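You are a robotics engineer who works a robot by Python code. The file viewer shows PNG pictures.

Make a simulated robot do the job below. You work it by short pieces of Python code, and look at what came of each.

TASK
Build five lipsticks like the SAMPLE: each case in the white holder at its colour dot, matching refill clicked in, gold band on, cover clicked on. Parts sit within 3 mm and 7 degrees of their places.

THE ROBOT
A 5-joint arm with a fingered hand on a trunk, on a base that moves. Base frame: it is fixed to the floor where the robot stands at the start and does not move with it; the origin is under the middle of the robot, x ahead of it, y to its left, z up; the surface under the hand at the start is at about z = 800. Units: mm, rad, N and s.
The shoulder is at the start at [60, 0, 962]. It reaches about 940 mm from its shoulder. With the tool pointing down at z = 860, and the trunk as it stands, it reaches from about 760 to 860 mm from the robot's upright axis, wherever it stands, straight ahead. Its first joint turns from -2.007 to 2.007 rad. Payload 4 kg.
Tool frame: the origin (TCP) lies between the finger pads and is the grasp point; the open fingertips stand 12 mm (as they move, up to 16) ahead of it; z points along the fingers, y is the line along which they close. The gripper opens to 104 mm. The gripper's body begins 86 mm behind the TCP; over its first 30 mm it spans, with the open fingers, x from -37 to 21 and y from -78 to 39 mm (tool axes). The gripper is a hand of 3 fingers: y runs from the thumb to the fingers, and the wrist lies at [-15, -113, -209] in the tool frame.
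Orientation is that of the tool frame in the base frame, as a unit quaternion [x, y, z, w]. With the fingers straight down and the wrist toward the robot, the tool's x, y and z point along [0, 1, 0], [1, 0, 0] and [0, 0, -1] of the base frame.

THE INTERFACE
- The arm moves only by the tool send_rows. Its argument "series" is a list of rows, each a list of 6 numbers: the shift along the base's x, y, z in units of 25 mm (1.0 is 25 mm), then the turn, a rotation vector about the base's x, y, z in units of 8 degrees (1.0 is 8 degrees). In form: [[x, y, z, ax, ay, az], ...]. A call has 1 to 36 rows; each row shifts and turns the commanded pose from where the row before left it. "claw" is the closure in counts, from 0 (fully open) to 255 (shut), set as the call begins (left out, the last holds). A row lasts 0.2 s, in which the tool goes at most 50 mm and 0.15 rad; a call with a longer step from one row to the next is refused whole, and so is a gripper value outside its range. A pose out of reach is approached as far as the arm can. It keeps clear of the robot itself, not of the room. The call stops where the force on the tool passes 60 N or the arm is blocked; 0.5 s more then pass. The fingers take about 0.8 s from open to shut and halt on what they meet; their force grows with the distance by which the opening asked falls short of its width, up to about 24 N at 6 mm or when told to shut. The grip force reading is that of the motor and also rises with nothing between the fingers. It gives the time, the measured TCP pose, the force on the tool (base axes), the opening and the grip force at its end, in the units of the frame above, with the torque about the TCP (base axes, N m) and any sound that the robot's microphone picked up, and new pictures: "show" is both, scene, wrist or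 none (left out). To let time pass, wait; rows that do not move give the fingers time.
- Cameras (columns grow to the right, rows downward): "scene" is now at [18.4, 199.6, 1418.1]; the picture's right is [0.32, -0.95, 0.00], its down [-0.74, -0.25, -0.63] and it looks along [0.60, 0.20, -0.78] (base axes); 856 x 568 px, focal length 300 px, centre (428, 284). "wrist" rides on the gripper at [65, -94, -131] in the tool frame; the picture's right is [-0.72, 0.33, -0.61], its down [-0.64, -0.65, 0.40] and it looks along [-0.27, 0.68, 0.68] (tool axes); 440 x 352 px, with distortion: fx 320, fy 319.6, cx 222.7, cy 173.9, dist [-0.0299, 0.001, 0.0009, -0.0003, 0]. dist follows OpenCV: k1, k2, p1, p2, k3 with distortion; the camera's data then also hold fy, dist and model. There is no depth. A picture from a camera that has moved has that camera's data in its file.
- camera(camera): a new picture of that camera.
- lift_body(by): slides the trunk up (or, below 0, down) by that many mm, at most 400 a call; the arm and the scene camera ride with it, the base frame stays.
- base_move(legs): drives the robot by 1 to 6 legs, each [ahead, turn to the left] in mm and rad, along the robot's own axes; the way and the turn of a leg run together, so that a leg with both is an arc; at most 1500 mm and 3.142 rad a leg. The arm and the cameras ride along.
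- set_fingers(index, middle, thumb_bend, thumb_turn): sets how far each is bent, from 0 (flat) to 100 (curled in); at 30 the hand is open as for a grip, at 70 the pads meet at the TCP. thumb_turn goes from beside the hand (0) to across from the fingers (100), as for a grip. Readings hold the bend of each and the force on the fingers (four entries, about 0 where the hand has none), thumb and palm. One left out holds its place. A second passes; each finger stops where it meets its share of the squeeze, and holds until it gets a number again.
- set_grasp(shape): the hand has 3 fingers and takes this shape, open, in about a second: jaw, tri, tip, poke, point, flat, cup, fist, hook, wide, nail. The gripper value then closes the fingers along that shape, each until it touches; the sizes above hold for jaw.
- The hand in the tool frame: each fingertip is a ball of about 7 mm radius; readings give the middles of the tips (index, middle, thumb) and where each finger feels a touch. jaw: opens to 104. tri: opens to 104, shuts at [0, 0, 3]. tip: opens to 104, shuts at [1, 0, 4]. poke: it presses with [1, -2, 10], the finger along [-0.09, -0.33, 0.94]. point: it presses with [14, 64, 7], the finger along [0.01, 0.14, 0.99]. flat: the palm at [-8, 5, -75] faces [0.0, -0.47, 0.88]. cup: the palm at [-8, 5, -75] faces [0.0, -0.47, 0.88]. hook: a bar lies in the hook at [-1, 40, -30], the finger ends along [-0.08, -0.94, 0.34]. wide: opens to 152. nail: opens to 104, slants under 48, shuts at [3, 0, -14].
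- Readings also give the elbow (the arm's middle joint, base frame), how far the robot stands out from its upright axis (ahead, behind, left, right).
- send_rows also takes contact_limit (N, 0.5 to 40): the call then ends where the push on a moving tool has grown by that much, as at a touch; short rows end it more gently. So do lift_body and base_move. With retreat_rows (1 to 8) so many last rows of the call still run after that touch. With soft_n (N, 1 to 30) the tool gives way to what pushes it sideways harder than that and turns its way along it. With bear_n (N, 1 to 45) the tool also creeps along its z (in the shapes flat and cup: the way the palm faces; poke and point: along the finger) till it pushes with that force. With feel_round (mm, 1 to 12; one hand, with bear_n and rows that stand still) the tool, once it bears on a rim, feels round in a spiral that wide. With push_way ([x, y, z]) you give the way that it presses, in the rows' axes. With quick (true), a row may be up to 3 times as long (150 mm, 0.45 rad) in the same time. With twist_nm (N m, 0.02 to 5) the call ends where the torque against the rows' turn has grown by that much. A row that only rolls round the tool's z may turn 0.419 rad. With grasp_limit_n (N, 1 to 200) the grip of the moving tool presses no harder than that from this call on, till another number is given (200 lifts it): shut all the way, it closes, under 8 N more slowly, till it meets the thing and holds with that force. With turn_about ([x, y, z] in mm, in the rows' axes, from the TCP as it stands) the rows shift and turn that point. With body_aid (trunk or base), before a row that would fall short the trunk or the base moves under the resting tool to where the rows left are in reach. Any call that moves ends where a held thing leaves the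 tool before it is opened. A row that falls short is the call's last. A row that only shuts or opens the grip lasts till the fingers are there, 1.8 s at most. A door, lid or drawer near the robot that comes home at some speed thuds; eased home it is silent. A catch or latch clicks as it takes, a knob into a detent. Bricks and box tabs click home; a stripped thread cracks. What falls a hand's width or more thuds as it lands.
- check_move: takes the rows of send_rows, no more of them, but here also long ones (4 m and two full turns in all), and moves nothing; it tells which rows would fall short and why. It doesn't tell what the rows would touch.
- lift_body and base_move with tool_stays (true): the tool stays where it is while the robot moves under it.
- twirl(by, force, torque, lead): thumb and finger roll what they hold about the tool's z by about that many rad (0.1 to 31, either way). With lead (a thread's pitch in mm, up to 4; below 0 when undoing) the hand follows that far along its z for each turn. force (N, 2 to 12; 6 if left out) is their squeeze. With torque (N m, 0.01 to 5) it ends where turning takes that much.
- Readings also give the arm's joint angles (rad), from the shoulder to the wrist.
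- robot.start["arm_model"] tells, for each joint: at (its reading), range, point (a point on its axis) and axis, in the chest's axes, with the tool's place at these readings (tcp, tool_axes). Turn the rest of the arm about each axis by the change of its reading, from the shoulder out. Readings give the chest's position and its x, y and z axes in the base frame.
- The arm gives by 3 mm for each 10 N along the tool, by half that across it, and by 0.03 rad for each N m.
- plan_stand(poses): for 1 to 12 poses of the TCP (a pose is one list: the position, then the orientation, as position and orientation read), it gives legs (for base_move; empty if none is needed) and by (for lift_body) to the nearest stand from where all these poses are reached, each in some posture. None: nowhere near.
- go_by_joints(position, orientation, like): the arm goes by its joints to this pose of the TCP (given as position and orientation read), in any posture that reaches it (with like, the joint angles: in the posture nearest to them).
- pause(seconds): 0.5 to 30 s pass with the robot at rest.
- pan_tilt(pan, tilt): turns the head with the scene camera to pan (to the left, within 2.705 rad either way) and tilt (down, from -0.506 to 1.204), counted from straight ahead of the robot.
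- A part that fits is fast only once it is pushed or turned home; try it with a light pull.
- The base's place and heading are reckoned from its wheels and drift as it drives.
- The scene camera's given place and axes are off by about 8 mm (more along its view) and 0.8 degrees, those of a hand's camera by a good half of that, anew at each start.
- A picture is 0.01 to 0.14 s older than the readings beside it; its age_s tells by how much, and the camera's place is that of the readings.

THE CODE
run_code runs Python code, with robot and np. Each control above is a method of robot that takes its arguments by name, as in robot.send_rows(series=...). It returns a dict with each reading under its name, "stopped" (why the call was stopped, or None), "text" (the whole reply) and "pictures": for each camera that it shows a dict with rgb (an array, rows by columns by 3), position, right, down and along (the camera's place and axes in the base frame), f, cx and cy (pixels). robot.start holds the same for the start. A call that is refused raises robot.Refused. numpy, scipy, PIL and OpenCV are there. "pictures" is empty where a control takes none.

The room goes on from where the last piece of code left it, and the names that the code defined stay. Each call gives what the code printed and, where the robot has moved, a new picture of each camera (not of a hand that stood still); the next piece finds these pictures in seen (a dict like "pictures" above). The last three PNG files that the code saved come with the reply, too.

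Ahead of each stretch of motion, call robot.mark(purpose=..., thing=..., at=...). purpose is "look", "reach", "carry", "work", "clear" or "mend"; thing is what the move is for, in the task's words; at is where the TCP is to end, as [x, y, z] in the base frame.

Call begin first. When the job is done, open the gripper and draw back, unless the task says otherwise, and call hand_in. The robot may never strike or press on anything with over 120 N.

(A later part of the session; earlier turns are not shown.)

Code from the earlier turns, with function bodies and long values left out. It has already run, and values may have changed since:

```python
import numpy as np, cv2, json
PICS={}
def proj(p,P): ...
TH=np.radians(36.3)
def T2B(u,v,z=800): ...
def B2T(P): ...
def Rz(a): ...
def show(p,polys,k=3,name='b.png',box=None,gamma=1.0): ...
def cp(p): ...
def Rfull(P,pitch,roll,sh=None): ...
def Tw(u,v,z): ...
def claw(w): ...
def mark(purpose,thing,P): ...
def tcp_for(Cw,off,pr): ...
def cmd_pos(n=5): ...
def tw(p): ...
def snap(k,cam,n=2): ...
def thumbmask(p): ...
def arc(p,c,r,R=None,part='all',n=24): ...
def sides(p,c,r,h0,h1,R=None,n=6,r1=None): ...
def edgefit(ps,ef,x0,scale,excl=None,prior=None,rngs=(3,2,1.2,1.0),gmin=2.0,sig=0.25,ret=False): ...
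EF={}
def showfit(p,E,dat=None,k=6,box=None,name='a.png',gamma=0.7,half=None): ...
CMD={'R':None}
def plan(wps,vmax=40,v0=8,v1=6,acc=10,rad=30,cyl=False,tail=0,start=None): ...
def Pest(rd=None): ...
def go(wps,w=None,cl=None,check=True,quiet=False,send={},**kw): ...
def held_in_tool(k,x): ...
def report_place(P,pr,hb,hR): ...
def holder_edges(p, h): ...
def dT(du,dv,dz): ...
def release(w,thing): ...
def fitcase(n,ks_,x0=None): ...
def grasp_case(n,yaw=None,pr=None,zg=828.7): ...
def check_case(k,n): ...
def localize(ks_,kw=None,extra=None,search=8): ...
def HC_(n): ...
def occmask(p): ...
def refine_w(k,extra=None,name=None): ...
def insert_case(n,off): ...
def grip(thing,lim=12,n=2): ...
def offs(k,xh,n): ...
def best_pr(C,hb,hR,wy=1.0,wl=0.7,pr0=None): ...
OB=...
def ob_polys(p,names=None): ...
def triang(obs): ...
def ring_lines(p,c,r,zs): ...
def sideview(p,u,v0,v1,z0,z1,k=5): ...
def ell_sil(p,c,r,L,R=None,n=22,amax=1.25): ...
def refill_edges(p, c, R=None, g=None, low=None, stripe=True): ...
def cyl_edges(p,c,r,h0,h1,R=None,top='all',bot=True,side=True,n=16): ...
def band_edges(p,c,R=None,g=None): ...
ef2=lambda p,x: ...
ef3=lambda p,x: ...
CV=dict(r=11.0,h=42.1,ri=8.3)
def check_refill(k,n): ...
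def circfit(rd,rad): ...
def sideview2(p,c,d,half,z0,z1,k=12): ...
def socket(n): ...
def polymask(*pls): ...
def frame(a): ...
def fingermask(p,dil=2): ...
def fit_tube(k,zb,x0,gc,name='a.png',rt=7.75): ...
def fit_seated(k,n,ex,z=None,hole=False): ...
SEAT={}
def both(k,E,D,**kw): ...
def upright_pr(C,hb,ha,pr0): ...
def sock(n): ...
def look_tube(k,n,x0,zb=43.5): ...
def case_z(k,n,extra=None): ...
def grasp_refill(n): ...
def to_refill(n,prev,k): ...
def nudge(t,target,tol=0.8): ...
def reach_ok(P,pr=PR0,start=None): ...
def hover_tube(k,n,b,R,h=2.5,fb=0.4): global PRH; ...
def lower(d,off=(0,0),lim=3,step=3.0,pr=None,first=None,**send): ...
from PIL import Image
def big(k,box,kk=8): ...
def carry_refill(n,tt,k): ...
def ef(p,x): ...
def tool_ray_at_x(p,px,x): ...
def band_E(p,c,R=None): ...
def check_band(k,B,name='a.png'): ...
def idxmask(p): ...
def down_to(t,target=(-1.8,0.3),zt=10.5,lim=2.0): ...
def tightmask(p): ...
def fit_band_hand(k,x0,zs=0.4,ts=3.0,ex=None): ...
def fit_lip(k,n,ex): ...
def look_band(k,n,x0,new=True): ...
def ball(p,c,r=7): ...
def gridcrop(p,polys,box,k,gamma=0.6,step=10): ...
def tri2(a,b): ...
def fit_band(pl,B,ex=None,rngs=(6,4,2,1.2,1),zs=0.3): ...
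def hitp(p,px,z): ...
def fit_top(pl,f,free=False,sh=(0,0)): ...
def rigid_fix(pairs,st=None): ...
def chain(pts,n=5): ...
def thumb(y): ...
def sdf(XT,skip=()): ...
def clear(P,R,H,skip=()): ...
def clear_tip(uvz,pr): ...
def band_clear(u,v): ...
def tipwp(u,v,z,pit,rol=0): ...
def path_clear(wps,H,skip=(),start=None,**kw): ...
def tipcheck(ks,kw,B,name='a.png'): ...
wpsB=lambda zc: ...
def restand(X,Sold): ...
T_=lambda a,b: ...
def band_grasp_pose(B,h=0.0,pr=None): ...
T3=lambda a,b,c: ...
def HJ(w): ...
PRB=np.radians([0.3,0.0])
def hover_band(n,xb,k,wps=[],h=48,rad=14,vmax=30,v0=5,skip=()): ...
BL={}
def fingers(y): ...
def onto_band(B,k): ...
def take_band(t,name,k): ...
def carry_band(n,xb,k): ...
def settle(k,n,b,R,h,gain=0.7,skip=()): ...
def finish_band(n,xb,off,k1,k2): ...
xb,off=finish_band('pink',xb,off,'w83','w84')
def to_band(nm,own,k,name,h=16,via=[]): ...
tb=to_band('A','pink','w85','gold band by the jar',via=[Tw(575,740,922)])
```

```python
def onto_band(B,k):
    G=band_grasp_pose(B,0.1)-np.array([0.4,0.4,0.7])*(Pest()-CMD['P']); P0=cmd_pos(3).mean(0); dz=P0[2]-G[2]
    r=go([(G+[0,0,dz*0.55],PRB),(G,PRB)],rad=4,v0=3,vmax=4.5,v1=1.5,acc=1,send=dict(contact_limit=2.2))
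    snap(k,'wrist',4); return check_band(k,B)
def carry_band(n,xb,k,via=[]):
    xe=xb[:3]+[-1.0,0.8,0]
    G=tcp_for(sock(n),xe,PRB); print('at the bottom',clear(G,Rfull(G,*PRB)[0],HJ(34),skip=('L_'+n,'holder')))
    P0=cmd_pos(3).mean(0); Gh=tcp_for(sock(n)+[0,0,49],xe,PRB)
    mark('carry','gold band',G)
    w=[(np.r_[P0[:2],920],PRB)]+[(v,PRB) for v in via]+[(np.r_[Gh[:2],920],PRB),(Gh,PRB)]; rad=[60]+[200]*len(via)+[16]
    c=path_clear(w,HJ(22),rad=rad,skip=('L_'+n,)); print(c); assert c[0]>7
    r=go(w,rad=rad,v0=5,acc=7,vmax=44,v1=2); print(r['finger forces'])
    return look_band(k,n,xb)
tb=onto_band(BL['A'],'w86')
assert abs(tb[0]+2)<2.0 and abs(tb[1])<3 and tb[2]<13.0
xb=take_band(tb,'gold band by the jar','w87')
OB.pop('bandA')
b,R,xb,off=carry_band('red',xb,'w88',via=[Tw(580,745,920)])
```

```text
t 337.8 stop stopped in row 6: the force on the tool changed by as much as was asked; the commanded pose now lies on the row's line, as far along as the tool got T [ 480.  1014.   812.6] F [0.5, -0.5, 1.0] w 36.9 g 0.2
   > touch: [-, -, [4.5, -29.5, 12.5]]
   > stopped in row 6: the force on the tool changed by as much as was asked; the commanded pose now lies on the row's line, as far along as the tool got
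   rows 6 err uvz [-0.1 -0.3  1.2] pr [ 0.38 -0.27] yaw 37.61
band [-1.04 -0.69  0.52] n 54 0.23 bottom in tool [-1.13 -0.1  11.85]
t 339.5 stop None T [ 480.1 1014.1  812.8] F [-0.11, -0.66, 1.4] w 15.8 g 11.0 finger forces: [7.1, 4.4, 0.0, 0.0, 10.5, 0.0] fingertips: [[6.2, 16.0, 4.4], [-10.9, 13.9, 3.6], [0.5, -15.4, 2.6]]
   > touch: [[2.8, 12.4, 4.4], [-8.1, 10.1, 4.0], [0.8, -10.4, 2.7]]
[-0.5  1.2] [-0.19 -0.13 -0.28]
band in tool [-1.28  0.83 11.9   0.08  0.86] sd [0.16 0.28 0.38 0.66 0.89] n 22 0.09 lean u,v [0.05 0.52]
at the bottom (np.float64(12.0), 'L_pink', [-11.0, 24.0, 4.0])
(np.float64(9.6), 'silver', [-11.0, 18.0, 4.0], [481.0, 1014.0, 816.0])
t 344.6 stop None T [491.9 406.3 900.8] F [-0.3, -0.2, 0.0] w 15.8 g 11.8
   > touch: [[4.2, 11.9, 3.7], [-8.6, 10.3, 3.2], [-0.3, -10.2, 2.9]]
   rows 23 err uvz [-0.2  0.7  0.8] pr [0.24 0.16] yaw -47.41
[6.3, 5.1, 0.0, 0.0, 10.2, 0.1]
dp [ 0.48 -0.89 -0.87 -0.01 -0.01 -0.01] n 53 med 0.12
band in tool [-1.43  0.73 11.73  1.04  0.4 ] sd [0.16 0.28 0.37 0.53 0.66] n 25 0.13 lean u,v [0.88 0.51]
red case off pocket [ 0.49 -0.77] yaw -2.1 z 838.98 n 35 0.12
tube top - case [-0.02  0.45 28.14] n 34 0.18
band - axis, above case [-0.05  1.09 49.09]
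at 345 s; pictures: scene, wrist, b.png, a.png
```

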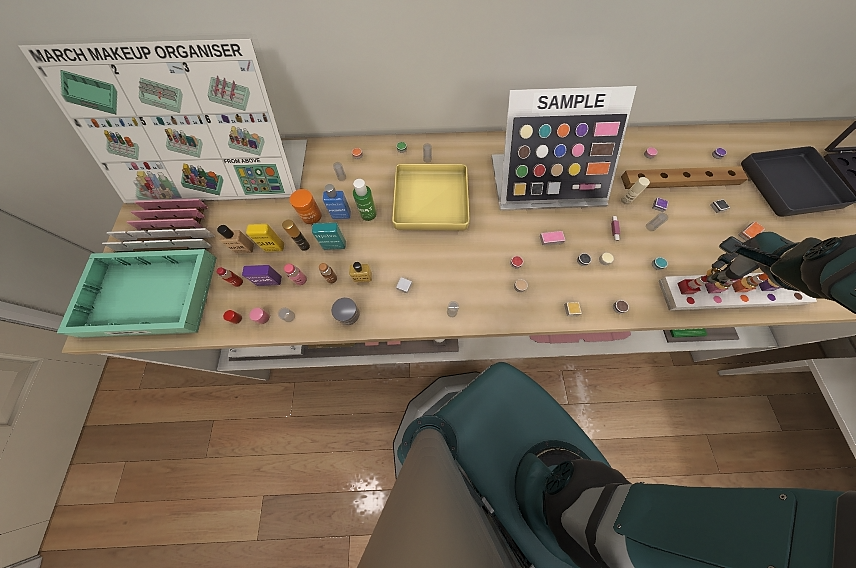

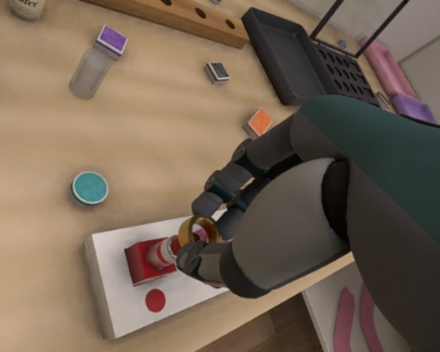

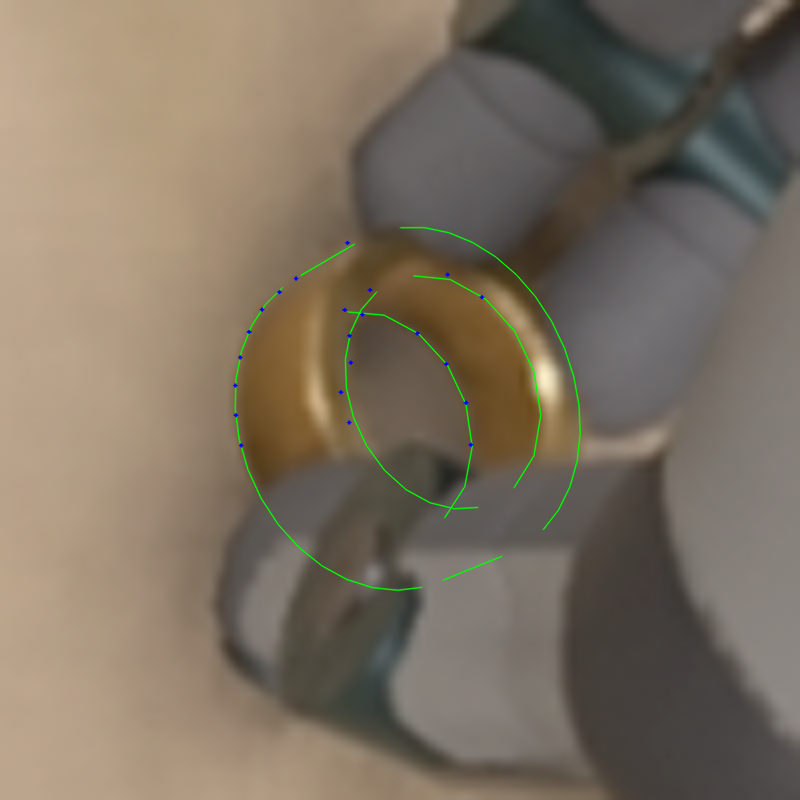

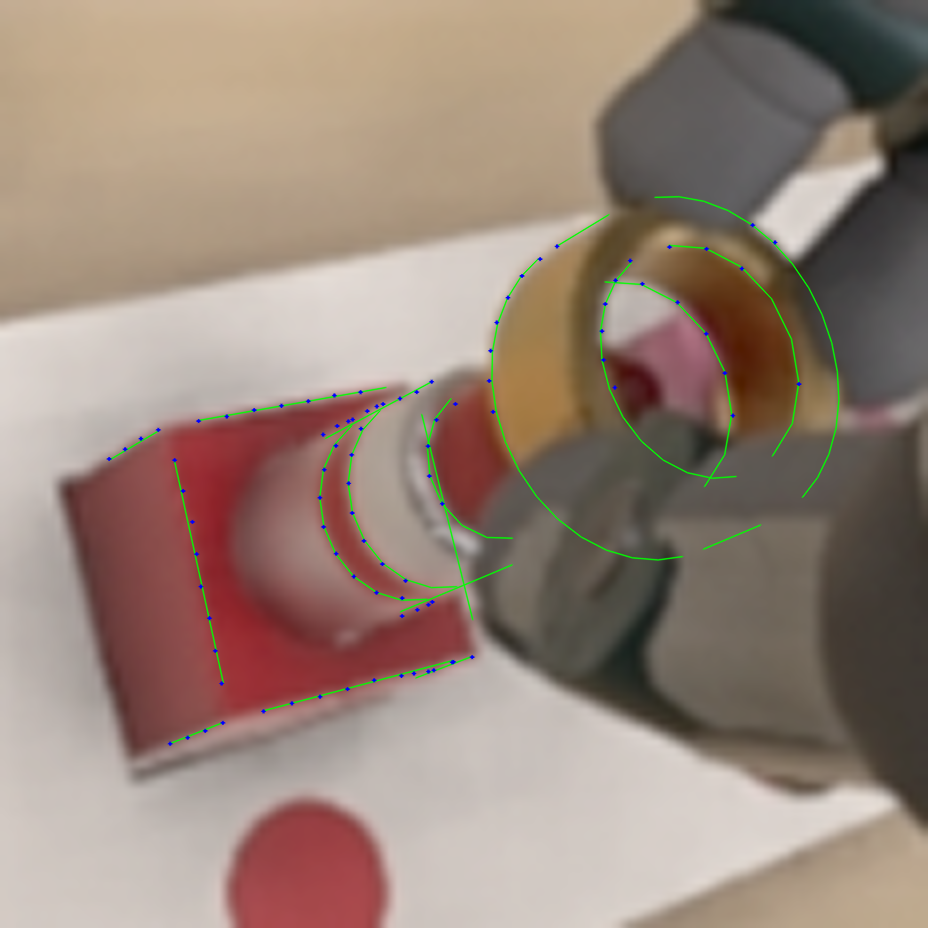

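```python
xb,off=finish_band('red',xb,off,'w89','w90')
```

```text
t 346.7 stop None T [491.  404.  882.6] F [-0.1, -0.5, 0.0] w 15.3 g 12.7
   > touch: [[2.4, 11.4, 3.9], [-7.9, 9.6, 3.0], [0.5, -9.9, 2.4]]
   rows 8 err uvz [-0.4 -0.7  1.3] pr [ 0.16 -0.05] yaw -47.41
went down 18.2 fingers [7.9, 5.7, 0.1, 0.0, 10.7, 0.1]
dp [ 0.42 -0.66 -1.41  0.   -0.   -0.  ] n 51 med 0.12
band in tool [-1.96 -0.23 11.81  1.81  4.47] sd [0.16 0.3  0.39 0.76 0.87] n 18 0.09 lean u,v [ 4.24 -1.9 ]
red case off pocket [ 0.49 -0.91] yaw -2.2 z 838.99 n 27 0.1
tube top - case [ 0.38  0.33 27.82] n 17 0.13
band - axis, above case [-2.08 -0.49 30.07]
check first
at 347 s; pictures: scene, wrist, a.png
```

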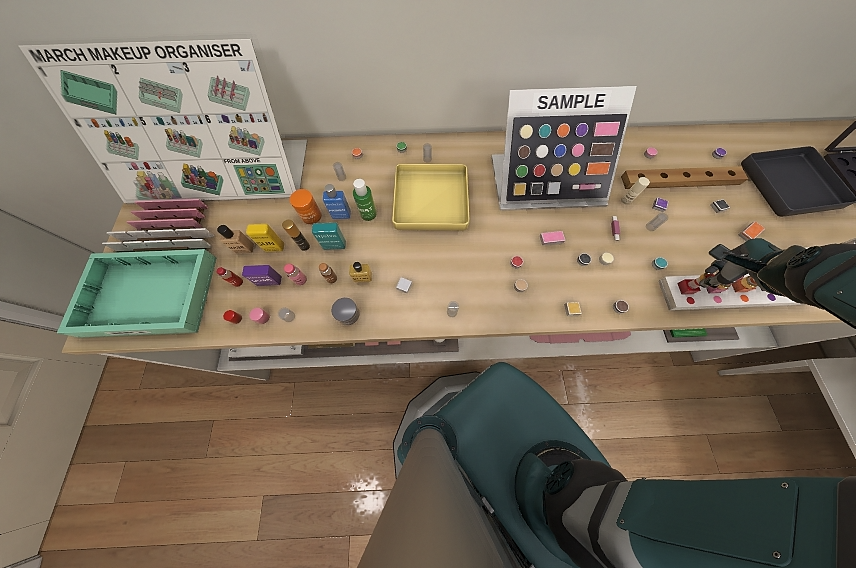

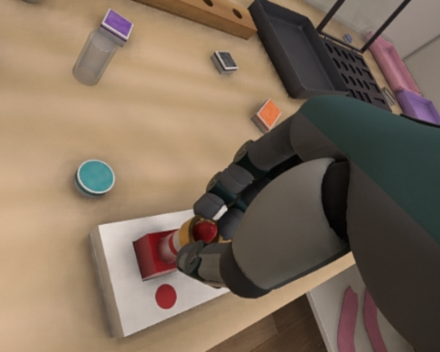

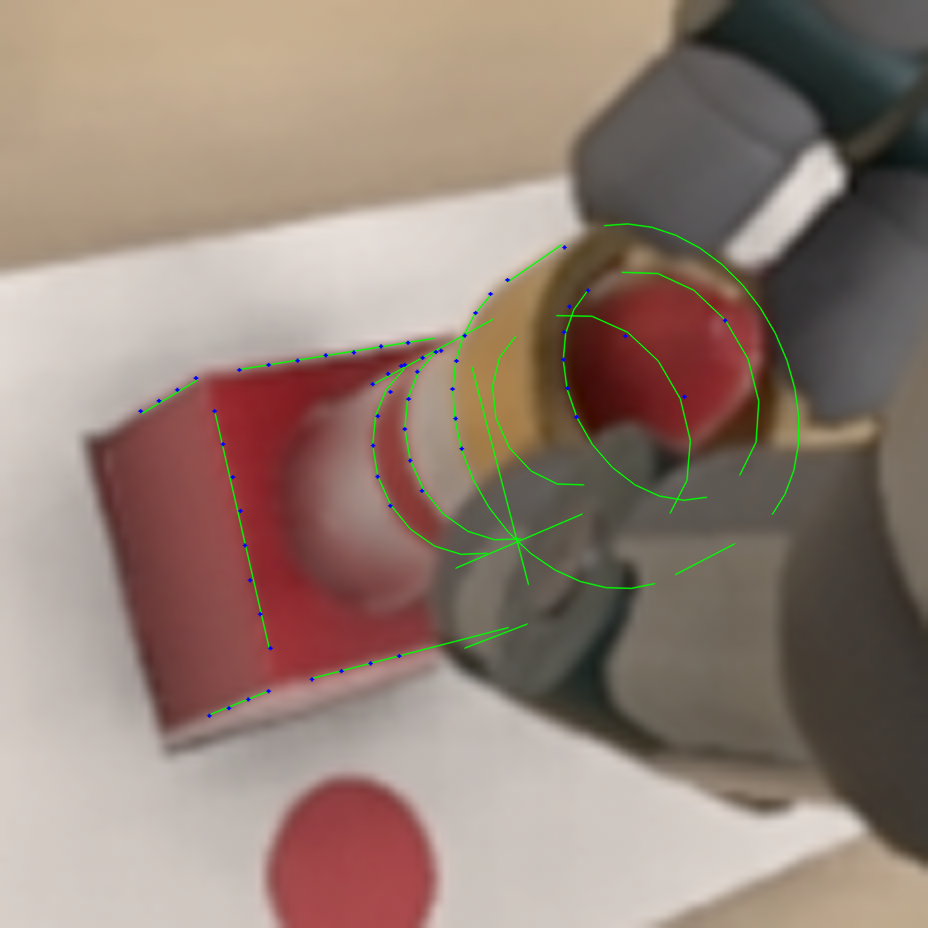

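```python
S=SEAT['red'].copy()
dz=lower(off[2]+1.5,np.array([-1.4,-0.6]),lim=3,step=3.5,first=0.5)
b,R,xb2,off=look_band('w90','red',np.array([-1.5,0.5,11.75,1,1])); SEAT['red']=S
```

```text
t 349.9 stop stopped in row 12: the force on the tool changed by as much as was asked; the commanded pose now lies on the row's line, as far along as the tool got T [493.3 404.5 852.3] F [-0.3, -0.2, 0.5] w 15.3 g 12.1
   > touch: [[2.8, 11.8, 4.4], [-7.8, 9.0, 1.3], [-0.3, -10.7, 3.2]]
   > stopped in row 12: the force on the tool changed by as much as was asked; the commanded pose now lies on the row's line, as far along as the tool got
   rows 12 err uvz [ 0.2 -0.8  2.3] pr [0.24 0.12] yaw -47.41
went down 30.1 fingers [8.0, 5.9, 0.0, 0.0, 11.0, 0.0]
dp [ 0.67 -0.39 -1.26  0.01 -0.01 -0.01] n 41 med 0.13
band in tool [-1.73  0.07 11.87 -0.65  1.69] sd [0.17 0.28 0.36 0.66 0.77] n 20 0.1 lean u,v [ 0.43 -1.54]
red case off pocket [ 1.16 -1.09] yaw -0.7 z 838.9 n 8 0.05
tube top - case [ 0.  0. 28.] n 0 9.0
band - axis, above case [0.51 0.41 0.18]
at 350 s; pictures: scene, wrist, a.png
```

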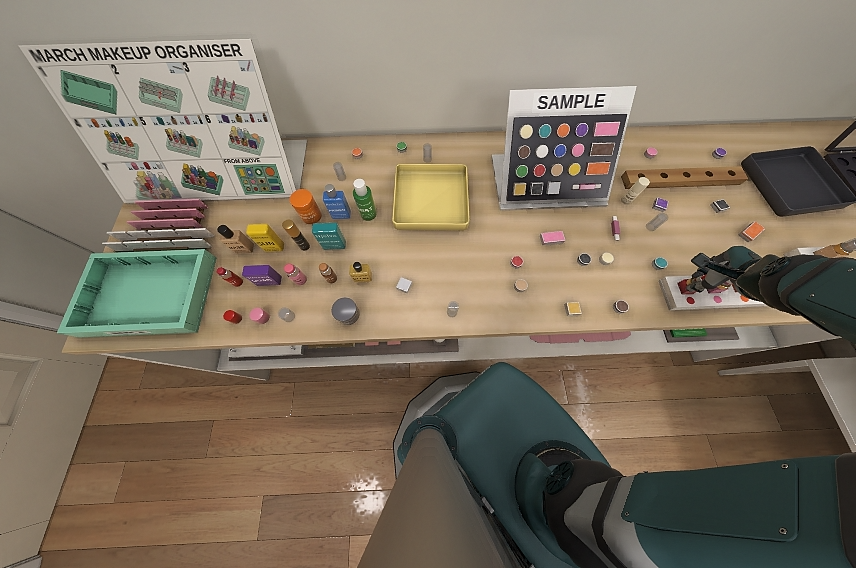

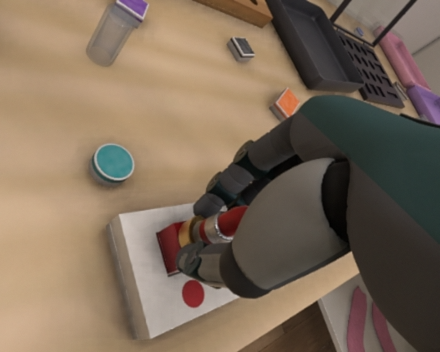

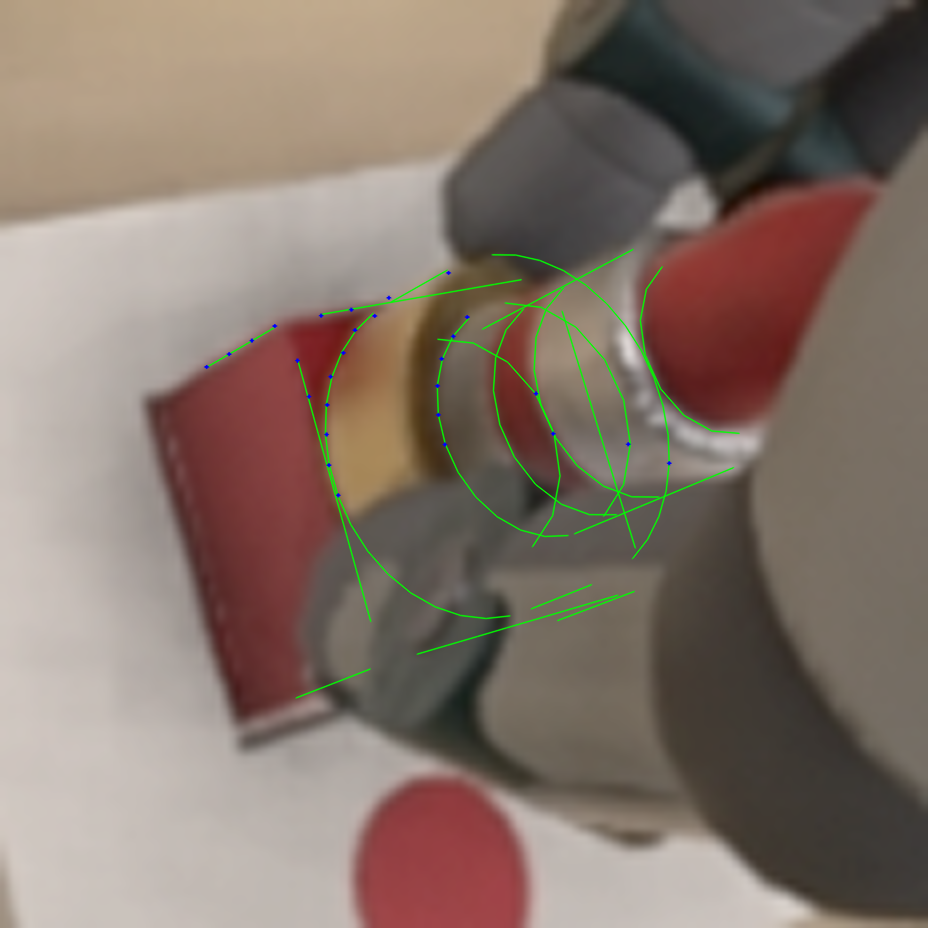

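```python
print(CV)
def cropat(k,X,half,kk,gamma=0.8):
    p=cp(PICS[k]); c=proj(p,X[None])[0].astype(int); H,W=p['rgb'].shape[:2]
    x0=int(np.clip(c[0]-half,0,W-2*half)); y0=int(np.clip(c[1]-half,0,H-2*half))
    im=show(p,[],k=kk,box=(x0,y0,x0+2*half,y0+2*half),name=None,gamma=gamma).astype(float); lo,hi=np.percentile(im,[0.5,99.5]); return np.clip((im-lo)/(hi-lo)*255,0,255).astype(np.uint8)
c654=T2B(653.8,410.7,821.)
a=[cropat('w89',c654,40,7),cropat('w90',c654,40,7),cropat('w54',c654,40,7)]
b_=[cropat('w71',T2B(548,96,885.),40,7),cropat('w72',T2B(548,96,885.),40,7),cropat('w66',T2B(465,890,821.),40,7)]
Image.fromarray(np.vstack([np.hstack(a),np.hstack(b_)])).save('a.png')
snap('s36','scene',8)
Image.fromarray(np.hstack([cropat('s36',X,16,13) for X in (T2B(465,890,821.),T2B(885,928,821.),T2B(828,1140,821.),c654)])).save('b.png')
```

```text
{'r': 11.0, 'h': 42.1, 'ri': 8.3}
at 350 s; pictures: a.png, b.png
```

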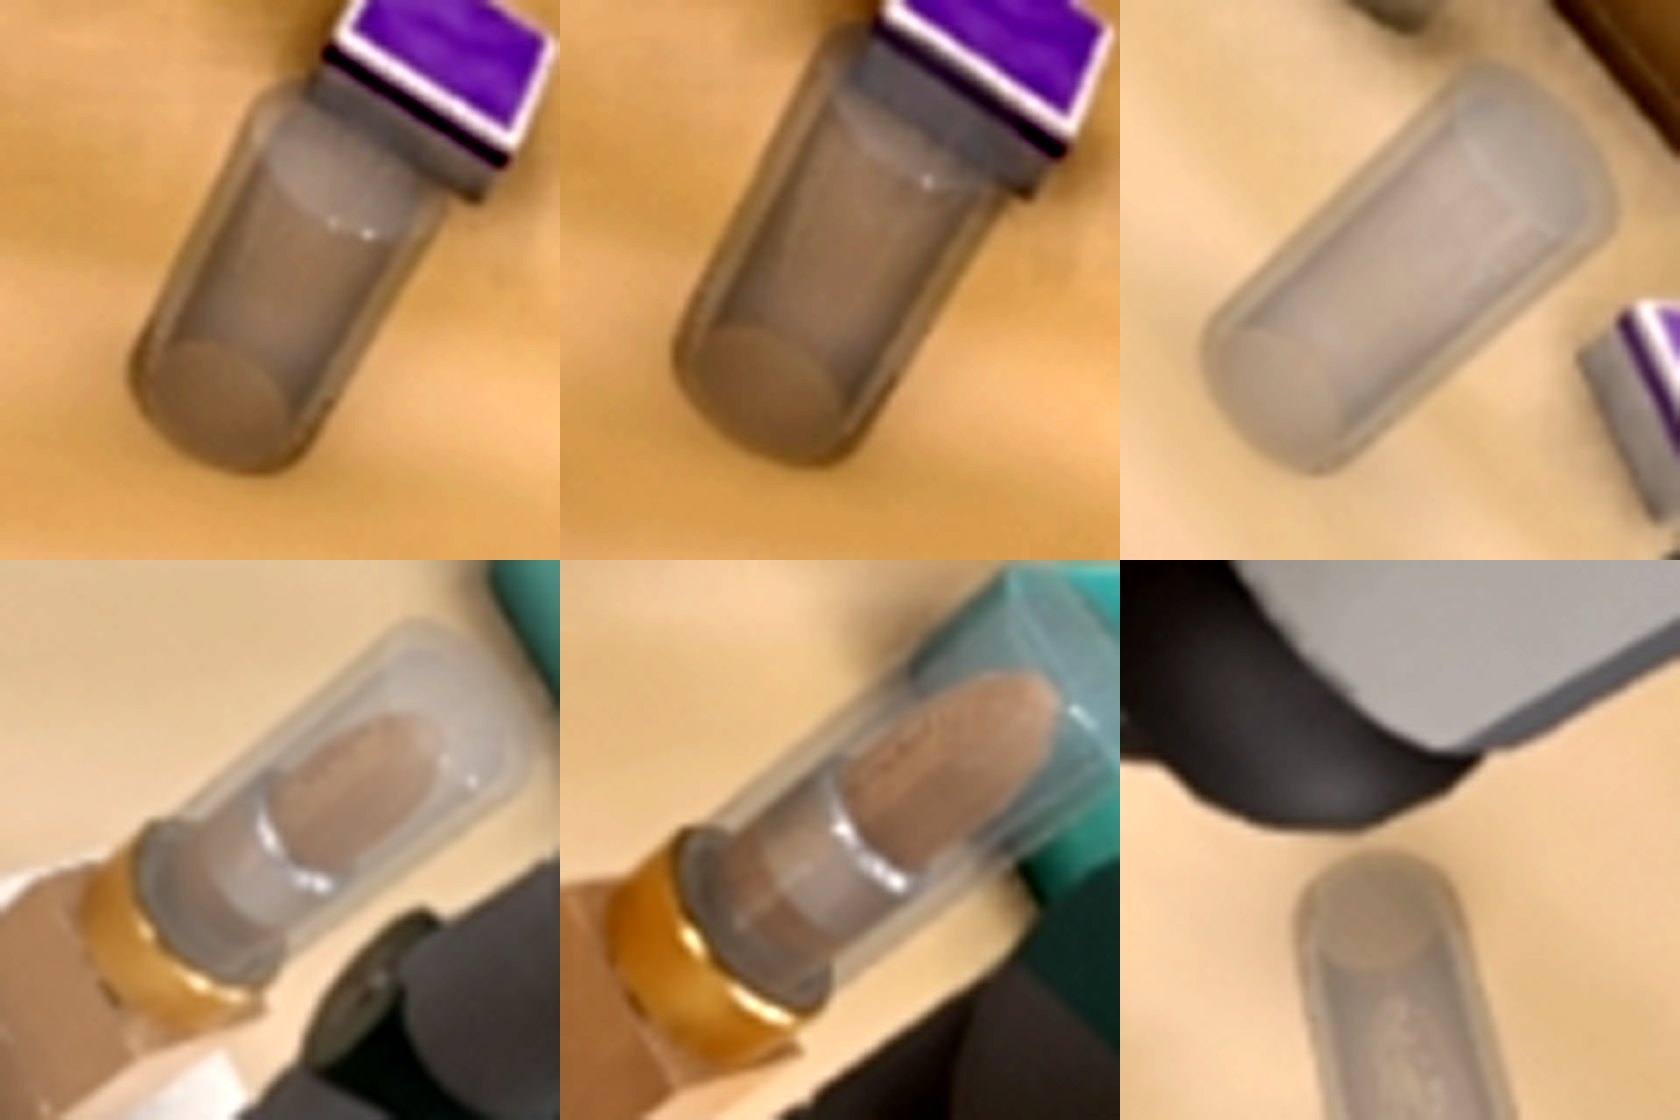

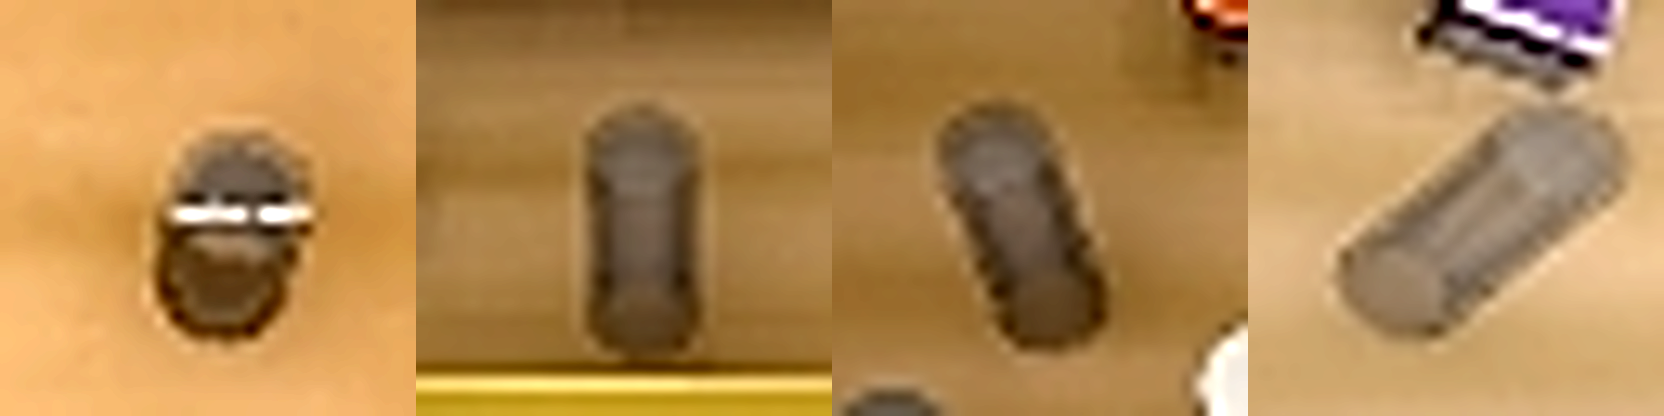

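```python
def cover_E(p,c,R=None,g=None,top=True):
    g=g or CV; R=np.eye(3) if R is None else R
    return ([arc(p,c+R[:,2]*g['h'],g['r'],R,'far',14)] if top else [])+[arc(p,c,g['r'],R,'near',16)]+sides(p,c,g['r'],0,g['h'],R,10)
def fit_cover(pl,X,ex=None,rngs=(2.5,2,1.2,1),gmin=1.2):
    c=B2T(X); ef=lambda p,x:cover_E(p,T2B(*x))
    return edgefit(pl,ef,c,[1,1,1],ex,lambda x:np.array([(x[2]-c[2])/0.3]),rngs=rngs,gmin=gmin)
ps=cp(PICS['s36']); CL={}; ims=[]
for nm,X in (('465',T2B(462,886,800.)),('885',T2B(887,928,800.)),('828',T2B(831,1140,800.)),('654',T2B(653.8,410.7,800.))):
    x=fit_cover([ps],X); CL[nm]=T2B(x[0],x[1],800.); print(nm,x.round(1),EF['n'],round(EF['rms'],2)); ims.append(showfit(ps,cover_E(ps,T2B(*x)),EF['dat'][0],k=12,half=17,name=None))
    OB['cover'+nm]=[(x[0],x[1],11.3,42.5)]
Image.fromarray(np.hstack(ims)).save('a.png')
ks=['w89','w90','w54']; pl=[cp(PICS[k]) for k in ks]
ef=lambda p,x:cover_E(p,T2B(x[0],x[1],800.),None,dict(r=x[2],h=x[3]))+[arc(p,T2B(x[0],x[1],800.),x[4],None,'far',10)]
x=edgefit(pl,ef,[653.8,410.7,11,42,8.3],[1,1,.3,1,.3],rngs=(2.5,2,1.2,1),gmin=1.2); print(x.round(2),EF['sd'].round(2),EF['n'],EF['rms'])
Image.fromarray(np.hstack([showfit(p,ef(p,x),d,k=7,half=38,name=None) for p,d in zip(pl,EF['dat'])])).save('b.png')
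P0=cmd_pos(3).mean(0)
for pit in (0,-4,-8,-12):
    pr=np.radians([pit,0]); G=tcp_for(CL['465'],[-1.5,0.5,37.5],pr)
    rows=plan([(np.r_[P0[:2],930],None),(Tw(570,740,930),PRB),(np.r_[G[:2],900],pr),(G,pr)],rad=[20,150,30],vmax=46); print(pit,robot.check_move(series=rows)['text'][:260])
```

```text
465 [461.8 889.4 800. ] 50 0.12
885 [879.8 926.9 800. ] 50 0.09
828 [ 827.4 1146.2  800. ] 50 0.07
654 [653.6 409.3 800. ] 50 0.09
[653.45 411.24  10.82  42.74   8.55] [0.06 0.04 0.03 0.08 0.09] 172 0.2874469736922992
0 would fall short: row 15, 17, 18 (row 15: joint 2 at its end (1 is at the shoulder); short by 34.0 mm and 0.087 rad; the last pose is in reach with the trunk moved by 350.0 mm; with body_aid the robot looks for a place from which the rows are in reach)
fingert
-4 would fall short: row 17, 18 (row 17: joint 3 at its end (1 is at the shoulder); short by 7.0 mm and 0.0 rad; the last pose is in reach with the trunk moved by -50.0 mm; with body_aid the robot looks for a place from which the rows are in reach)
fingertips at 
-8 every row is in reach
fingertips at the last pose, as now bent (base frame): [[-166.0, 997.0, 831.0], [-153.0, 988.0, 832.0], [-177.0, 968.0, 837.0]]
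-12 every row is in reach
fingertips at the last pose, as now bent (base frame): [[-165.0, 999.0, 830.0], [-152.0, 990.0, 831.0], [-175.0, 970.0, 837.0]]
at 350 s; pictures: scene, wrist, a.png, b.png
```

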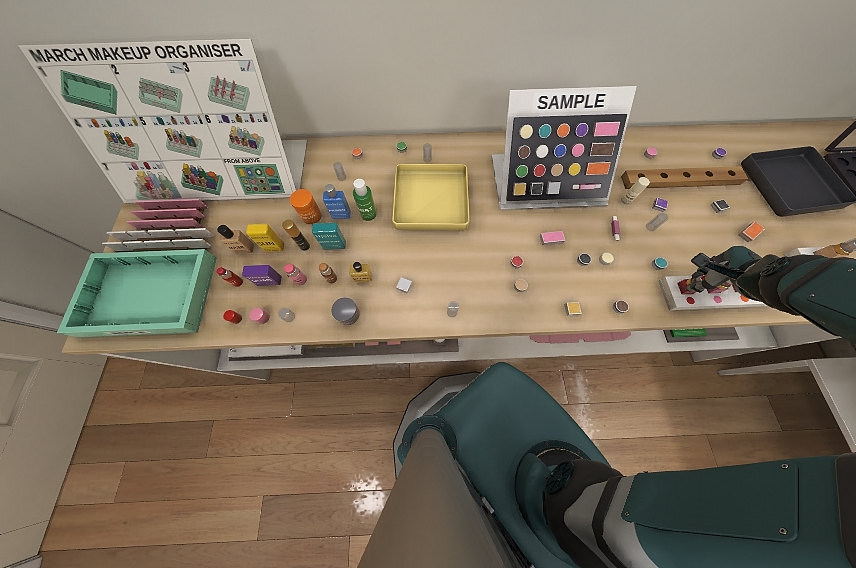

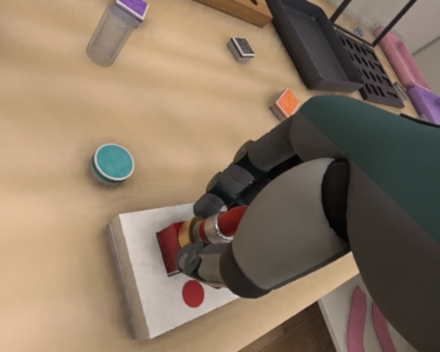

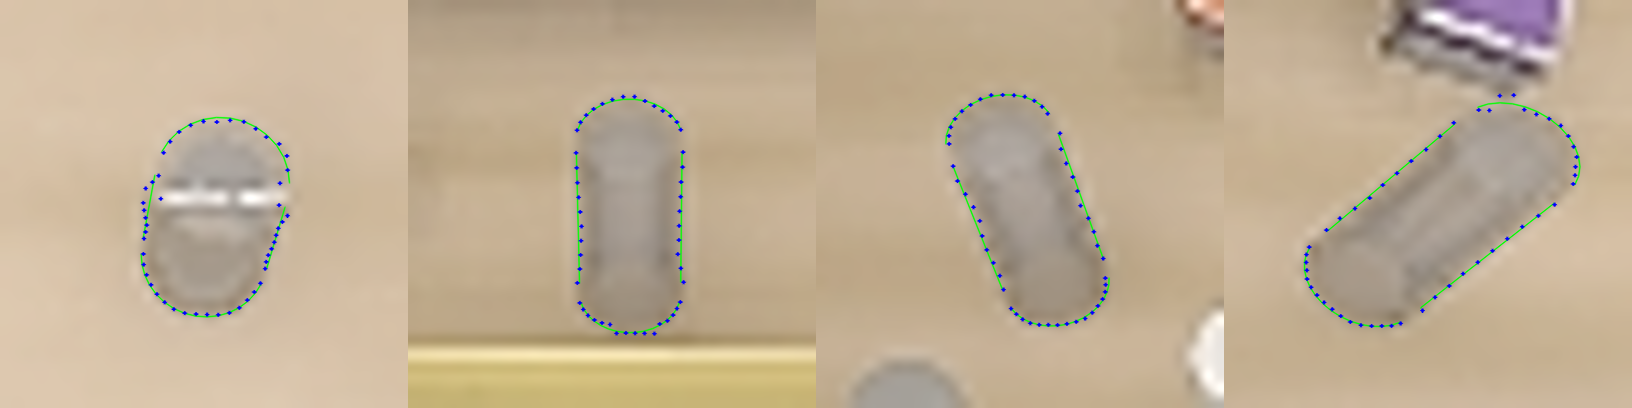

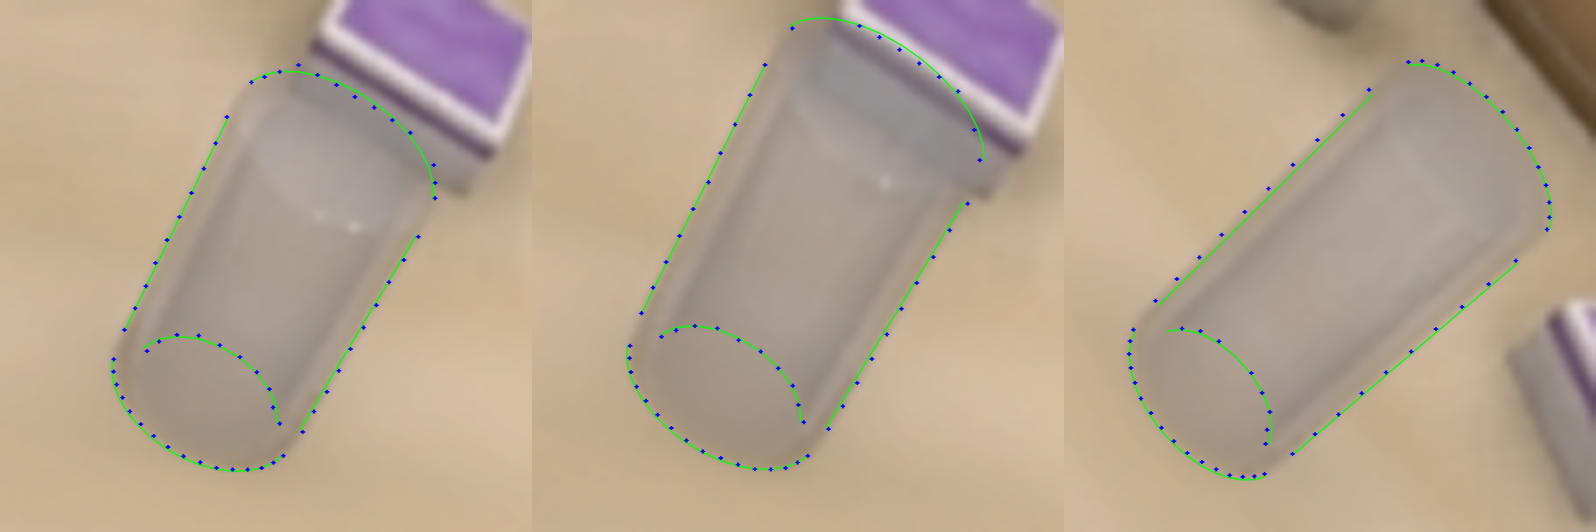

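```python
CV.update(r=10.85,h=42.7,ri=8.55)
CL['654']=T2B(653.3,411.0,800.)
PRC=np.radians([0.0,0.0]); HBC=np.array([-1.5,0.5,37.5])
def cover_grasp(X,pr,h=0.):
    # fingertip plane centre 9 mm below the cover's top
    return tcp_for(X+[0,0,CV['h']-9+h],[-1.5,0.5,3.8],pr)
def check_cover(k,X,name='a.png'):
    p=cp(PICS[k]); Pt,Rt=tw(p); c=B2T(X)
    ef=lambda p,x:cover_E(p,T2B(*x))+[arc(p,T2B(*x),CV['ri'],None,'far',8)]
    x=edgefit([p],ef,c,[1,1,1],[thumbmask(PICS[k])|idxmask(p)|bodymask()],lambda x:np.array([(x[2]-c[2])/0.3]),rngs=(5,3,2,1.2,1),gmin=1.2)
    Xb=T2B(*x); t=(Xb+[0,0,CV['h']-9]-Pt)@Rt; zb=(Xb-Pt)@Rt
    print('cover',(x-c).round(2),'n',EF['n'],round(EF['rms'],2),'grip point in tool',t.round(2),'bottom',zb.round(2)); showfit(p,ef(p,x),EF['dat'][0],k=7,half=60,name=name); return t,zb
def bodymask():
    m=np.zeros((352,440),np.uint8); cv2.fillPoly(m,[np.array([[228,250],[240,212],[262,184],[292,164],[298,110],[312,93],[440,110],[440,352],[405,352],[352,255],[265,305],[240,312],[214,285],[216,260]],np.int32)],1); return m>0
def to_cover(nm,own,k,name,pr=PRC,via=[],prev='gold band',zt=928,radv=200,rad_last=50,relw=33):
    X=CL[nm]; G=cover_grasp(X,pr); P0=cmd_pos(3).mean(0)
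    wps=[(np.r_[P0[:2],zt],None)]+[(v,pr) for v in via]+[(np.r_[G[:2],zt],pr),(G,pr)]; rad=[20]+[radv]*len(via)+[rad_last]
    print('at the cover',clear(G,Rfull(G,*pr)[0],HJ(37),skip=('cover'+nm,)))
    c=path_clear(wps,HJ(37),rad=rad,skip=('cover'+nm,'holder','L_'+own)); c2=path_clear(wps,HJ(37),rad=rad,skip=[m for m in OB if m!='cover'+nm]); print(c,c2); assert c[0]>6 and c2[0]>3
    kw=dict(rad=rad,v0=8,vmax=46,v1=2,acc=6.5)
    rows=plan(wps,**kw); ck=robot.check_move(series=rows)['text']; assert 'every row is in reach' in ck,ck
    release(relw,prev)
    mark('reach',name,G)
    r=go(wps,w=37,**kw)
    snap(k,'wrist',4); return check_cover(k,X)
tc,zbv=to_cover('654','red','w91','cover behind the holder',zt=920)
```

```text
at the cover (np.float64(36.0), 'ivory', [9.0, 34.0, -48.0])
(np.float64(13.7), 'L_pink', [-11.0, 26.0, 4.0], [493.0, 406.0, 855.0]) (np.float64(6.7), 'cover654', [-11.0, 26.0, 4.0], [654.0, 413.0, 837.0])
t 351.0 stop None T [493.4 404.6 851.8] F [0.23, -0.25, 0.42] w 32.9 g 0.0 finger forces: [0.0, 0.0, 0.1, 0.0, 0.0, 0.0]
t 354.1 stop None T [654.8 412.3 837. ] F [-0.8, -0.1, -0.8] w 36.7 g 0.0
   rows 13 err uvz [ 1.  -0.2 -0.5] pr [-0.    0.01] yaw -35.41
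cover [ 0.78 -0.31  0.14] n 36 0.2 grip point in tool [-1.97  0.39  3.14] bottom [-1.98  0.42 36.84]
at 354 s; pictures: scene, wrist, a.png
```

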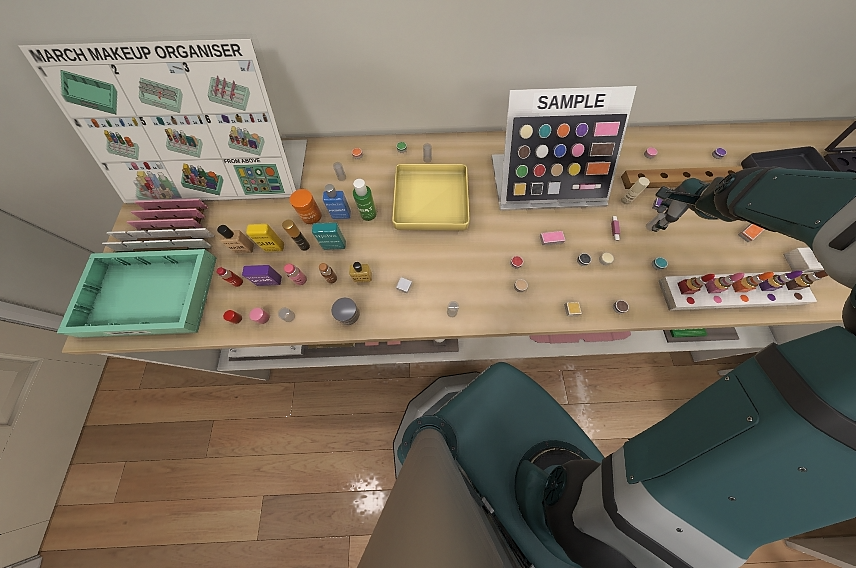

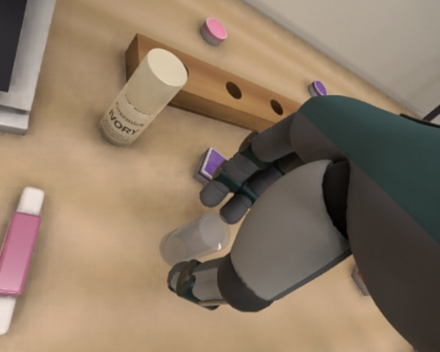

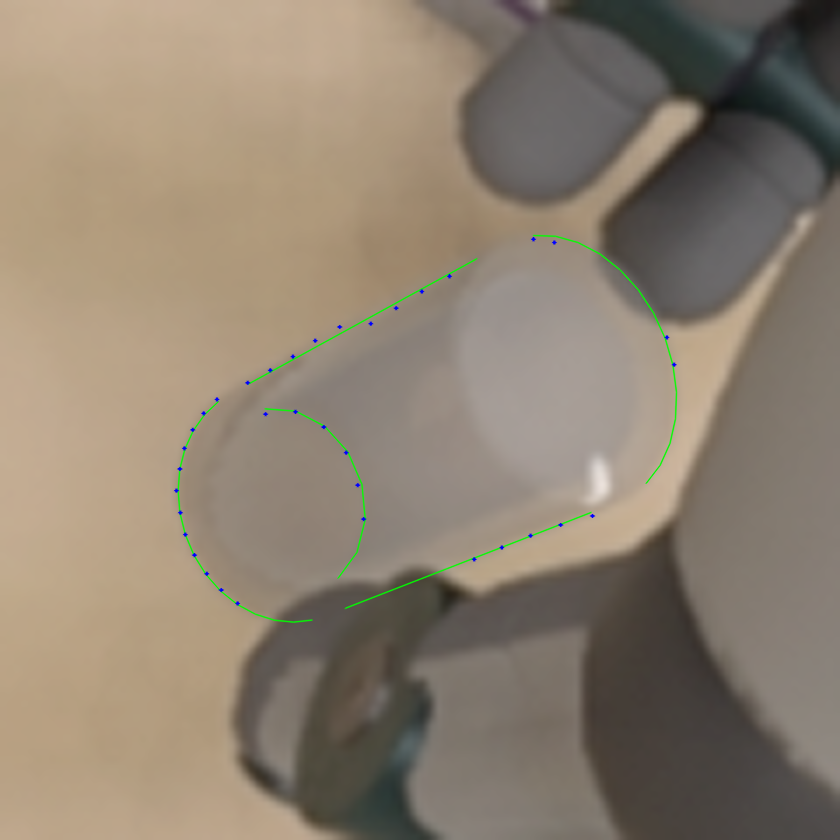

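```python
def fit_cover_hand(k,x0,ex=None,gc=None,zs=0.3,rngs=(3,2,1.2,1),ps_=1.5):
    """x = bottom x,y,z and top x,y (at the fingertip plane) in the tool frame"""
    p=cp(PICS[k]); Pt,Rt=tw(p)
    def pose(x):
        b=Pt+Rt@x[:3]; g=Pt+Rt@np.array([x[3],x[4],3.6]); return b,frame(g-b)
    def ef(p,x):
        b,R=pose(x); return cover_E(p,b,R)+[arc(p,b,CV['ri'],R,'far',8),arc(p,b+R[:,2]*(CV['h']-CT_),CV['ri'],R,'near',10)]
    m=tightmask(p)|bodymask(); m=m if ex is None else m|ex
    x0=np.array(x0,float); g0=x0[3:] if gc is None else gc
    x=edgefit([p],ef,x0,[1,1,1,1,1],[m],lambda x:np.r_[(x[2]-x0[2])/zs,(x[3:]-g0)/0.8,(x[:2]-x0[:2])/ps_],rngs=rngs,gmin=1.2)
    b,R=pose(x); print('cover in tool',x.round(2),'sd',EF['sd'].round(2),'n',EF['n'],round(EF['rms'],2),'lean u,v',np.degrees((Rz(-TH)@R)[:2,2]).round(2))
    return b,R,x,ef(p,x),EF['dat'][0]
# thickness of the lid from the last picture
p=cp(PICS['w91']); Pt,Rt=tw(p); Xb=Pt+Rt@zbv
x=edgefit([p],lambda p,x:[arc(p,Xb+[0,0,CV['h']-x[0]],CV['ri'],None,'near',12)],[1.5],[1],[thumbmask(PICS['w91'])|idxmask(p)],gmin=1.0,rngs=(4,2,1.2)); CT_=float(x[0]); print('lid',x,EF['n'],EF['rms'])
def take_cover(name,zbv,k):
    r=grip(name,18,3); gc,e=circfit(r,10.7); print(gc.round(1),e.round(2)); assert len(r['touch'])==3 and min(r['finger forces'][:2])>1
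    snap(k,'wrist',4); b,R,xc,E,D=fit_cover_hand(k,[*zbv,*(gc+[-0.5,-0.5])]); showfit(cp(PICS[k]),E,D,k=7,half=55,name='b.png'); return xc
xc=take_cover('cover behind the holder',zbv,'w92')
```

```text
lid [2.55391144] 12 0.35417756962436986
t 355.8 stop None T [654.8 412.1 837.9] F [0.05, 0.16, 0.07] w 16.1 g 13.6 finger forces: [7.7, 4.6, 0.0, 0.1, 11.4, 0.1] fingertips: [[6.2, 15.8, 4.5], [-12.1, 15.5, 3.9], [-0.1, -13.3, 3.3]]
   > touch: [[4.3, 12.6, 3.9], [-9.0, 11.2, 3.3], [-1.2, -7.9, 2.9]]
[-1.5  3.2] [0.3  0.25 0.44]
cover in tool [-1.8   0.3  36.82 -2.14  2.94] sd [0.1  0.16 0.28 0.14 0.25] n 28 0.15 lean u,v [ 3.31 -3.14]
at 356 s; pictures: scene, wrist, b.png
```

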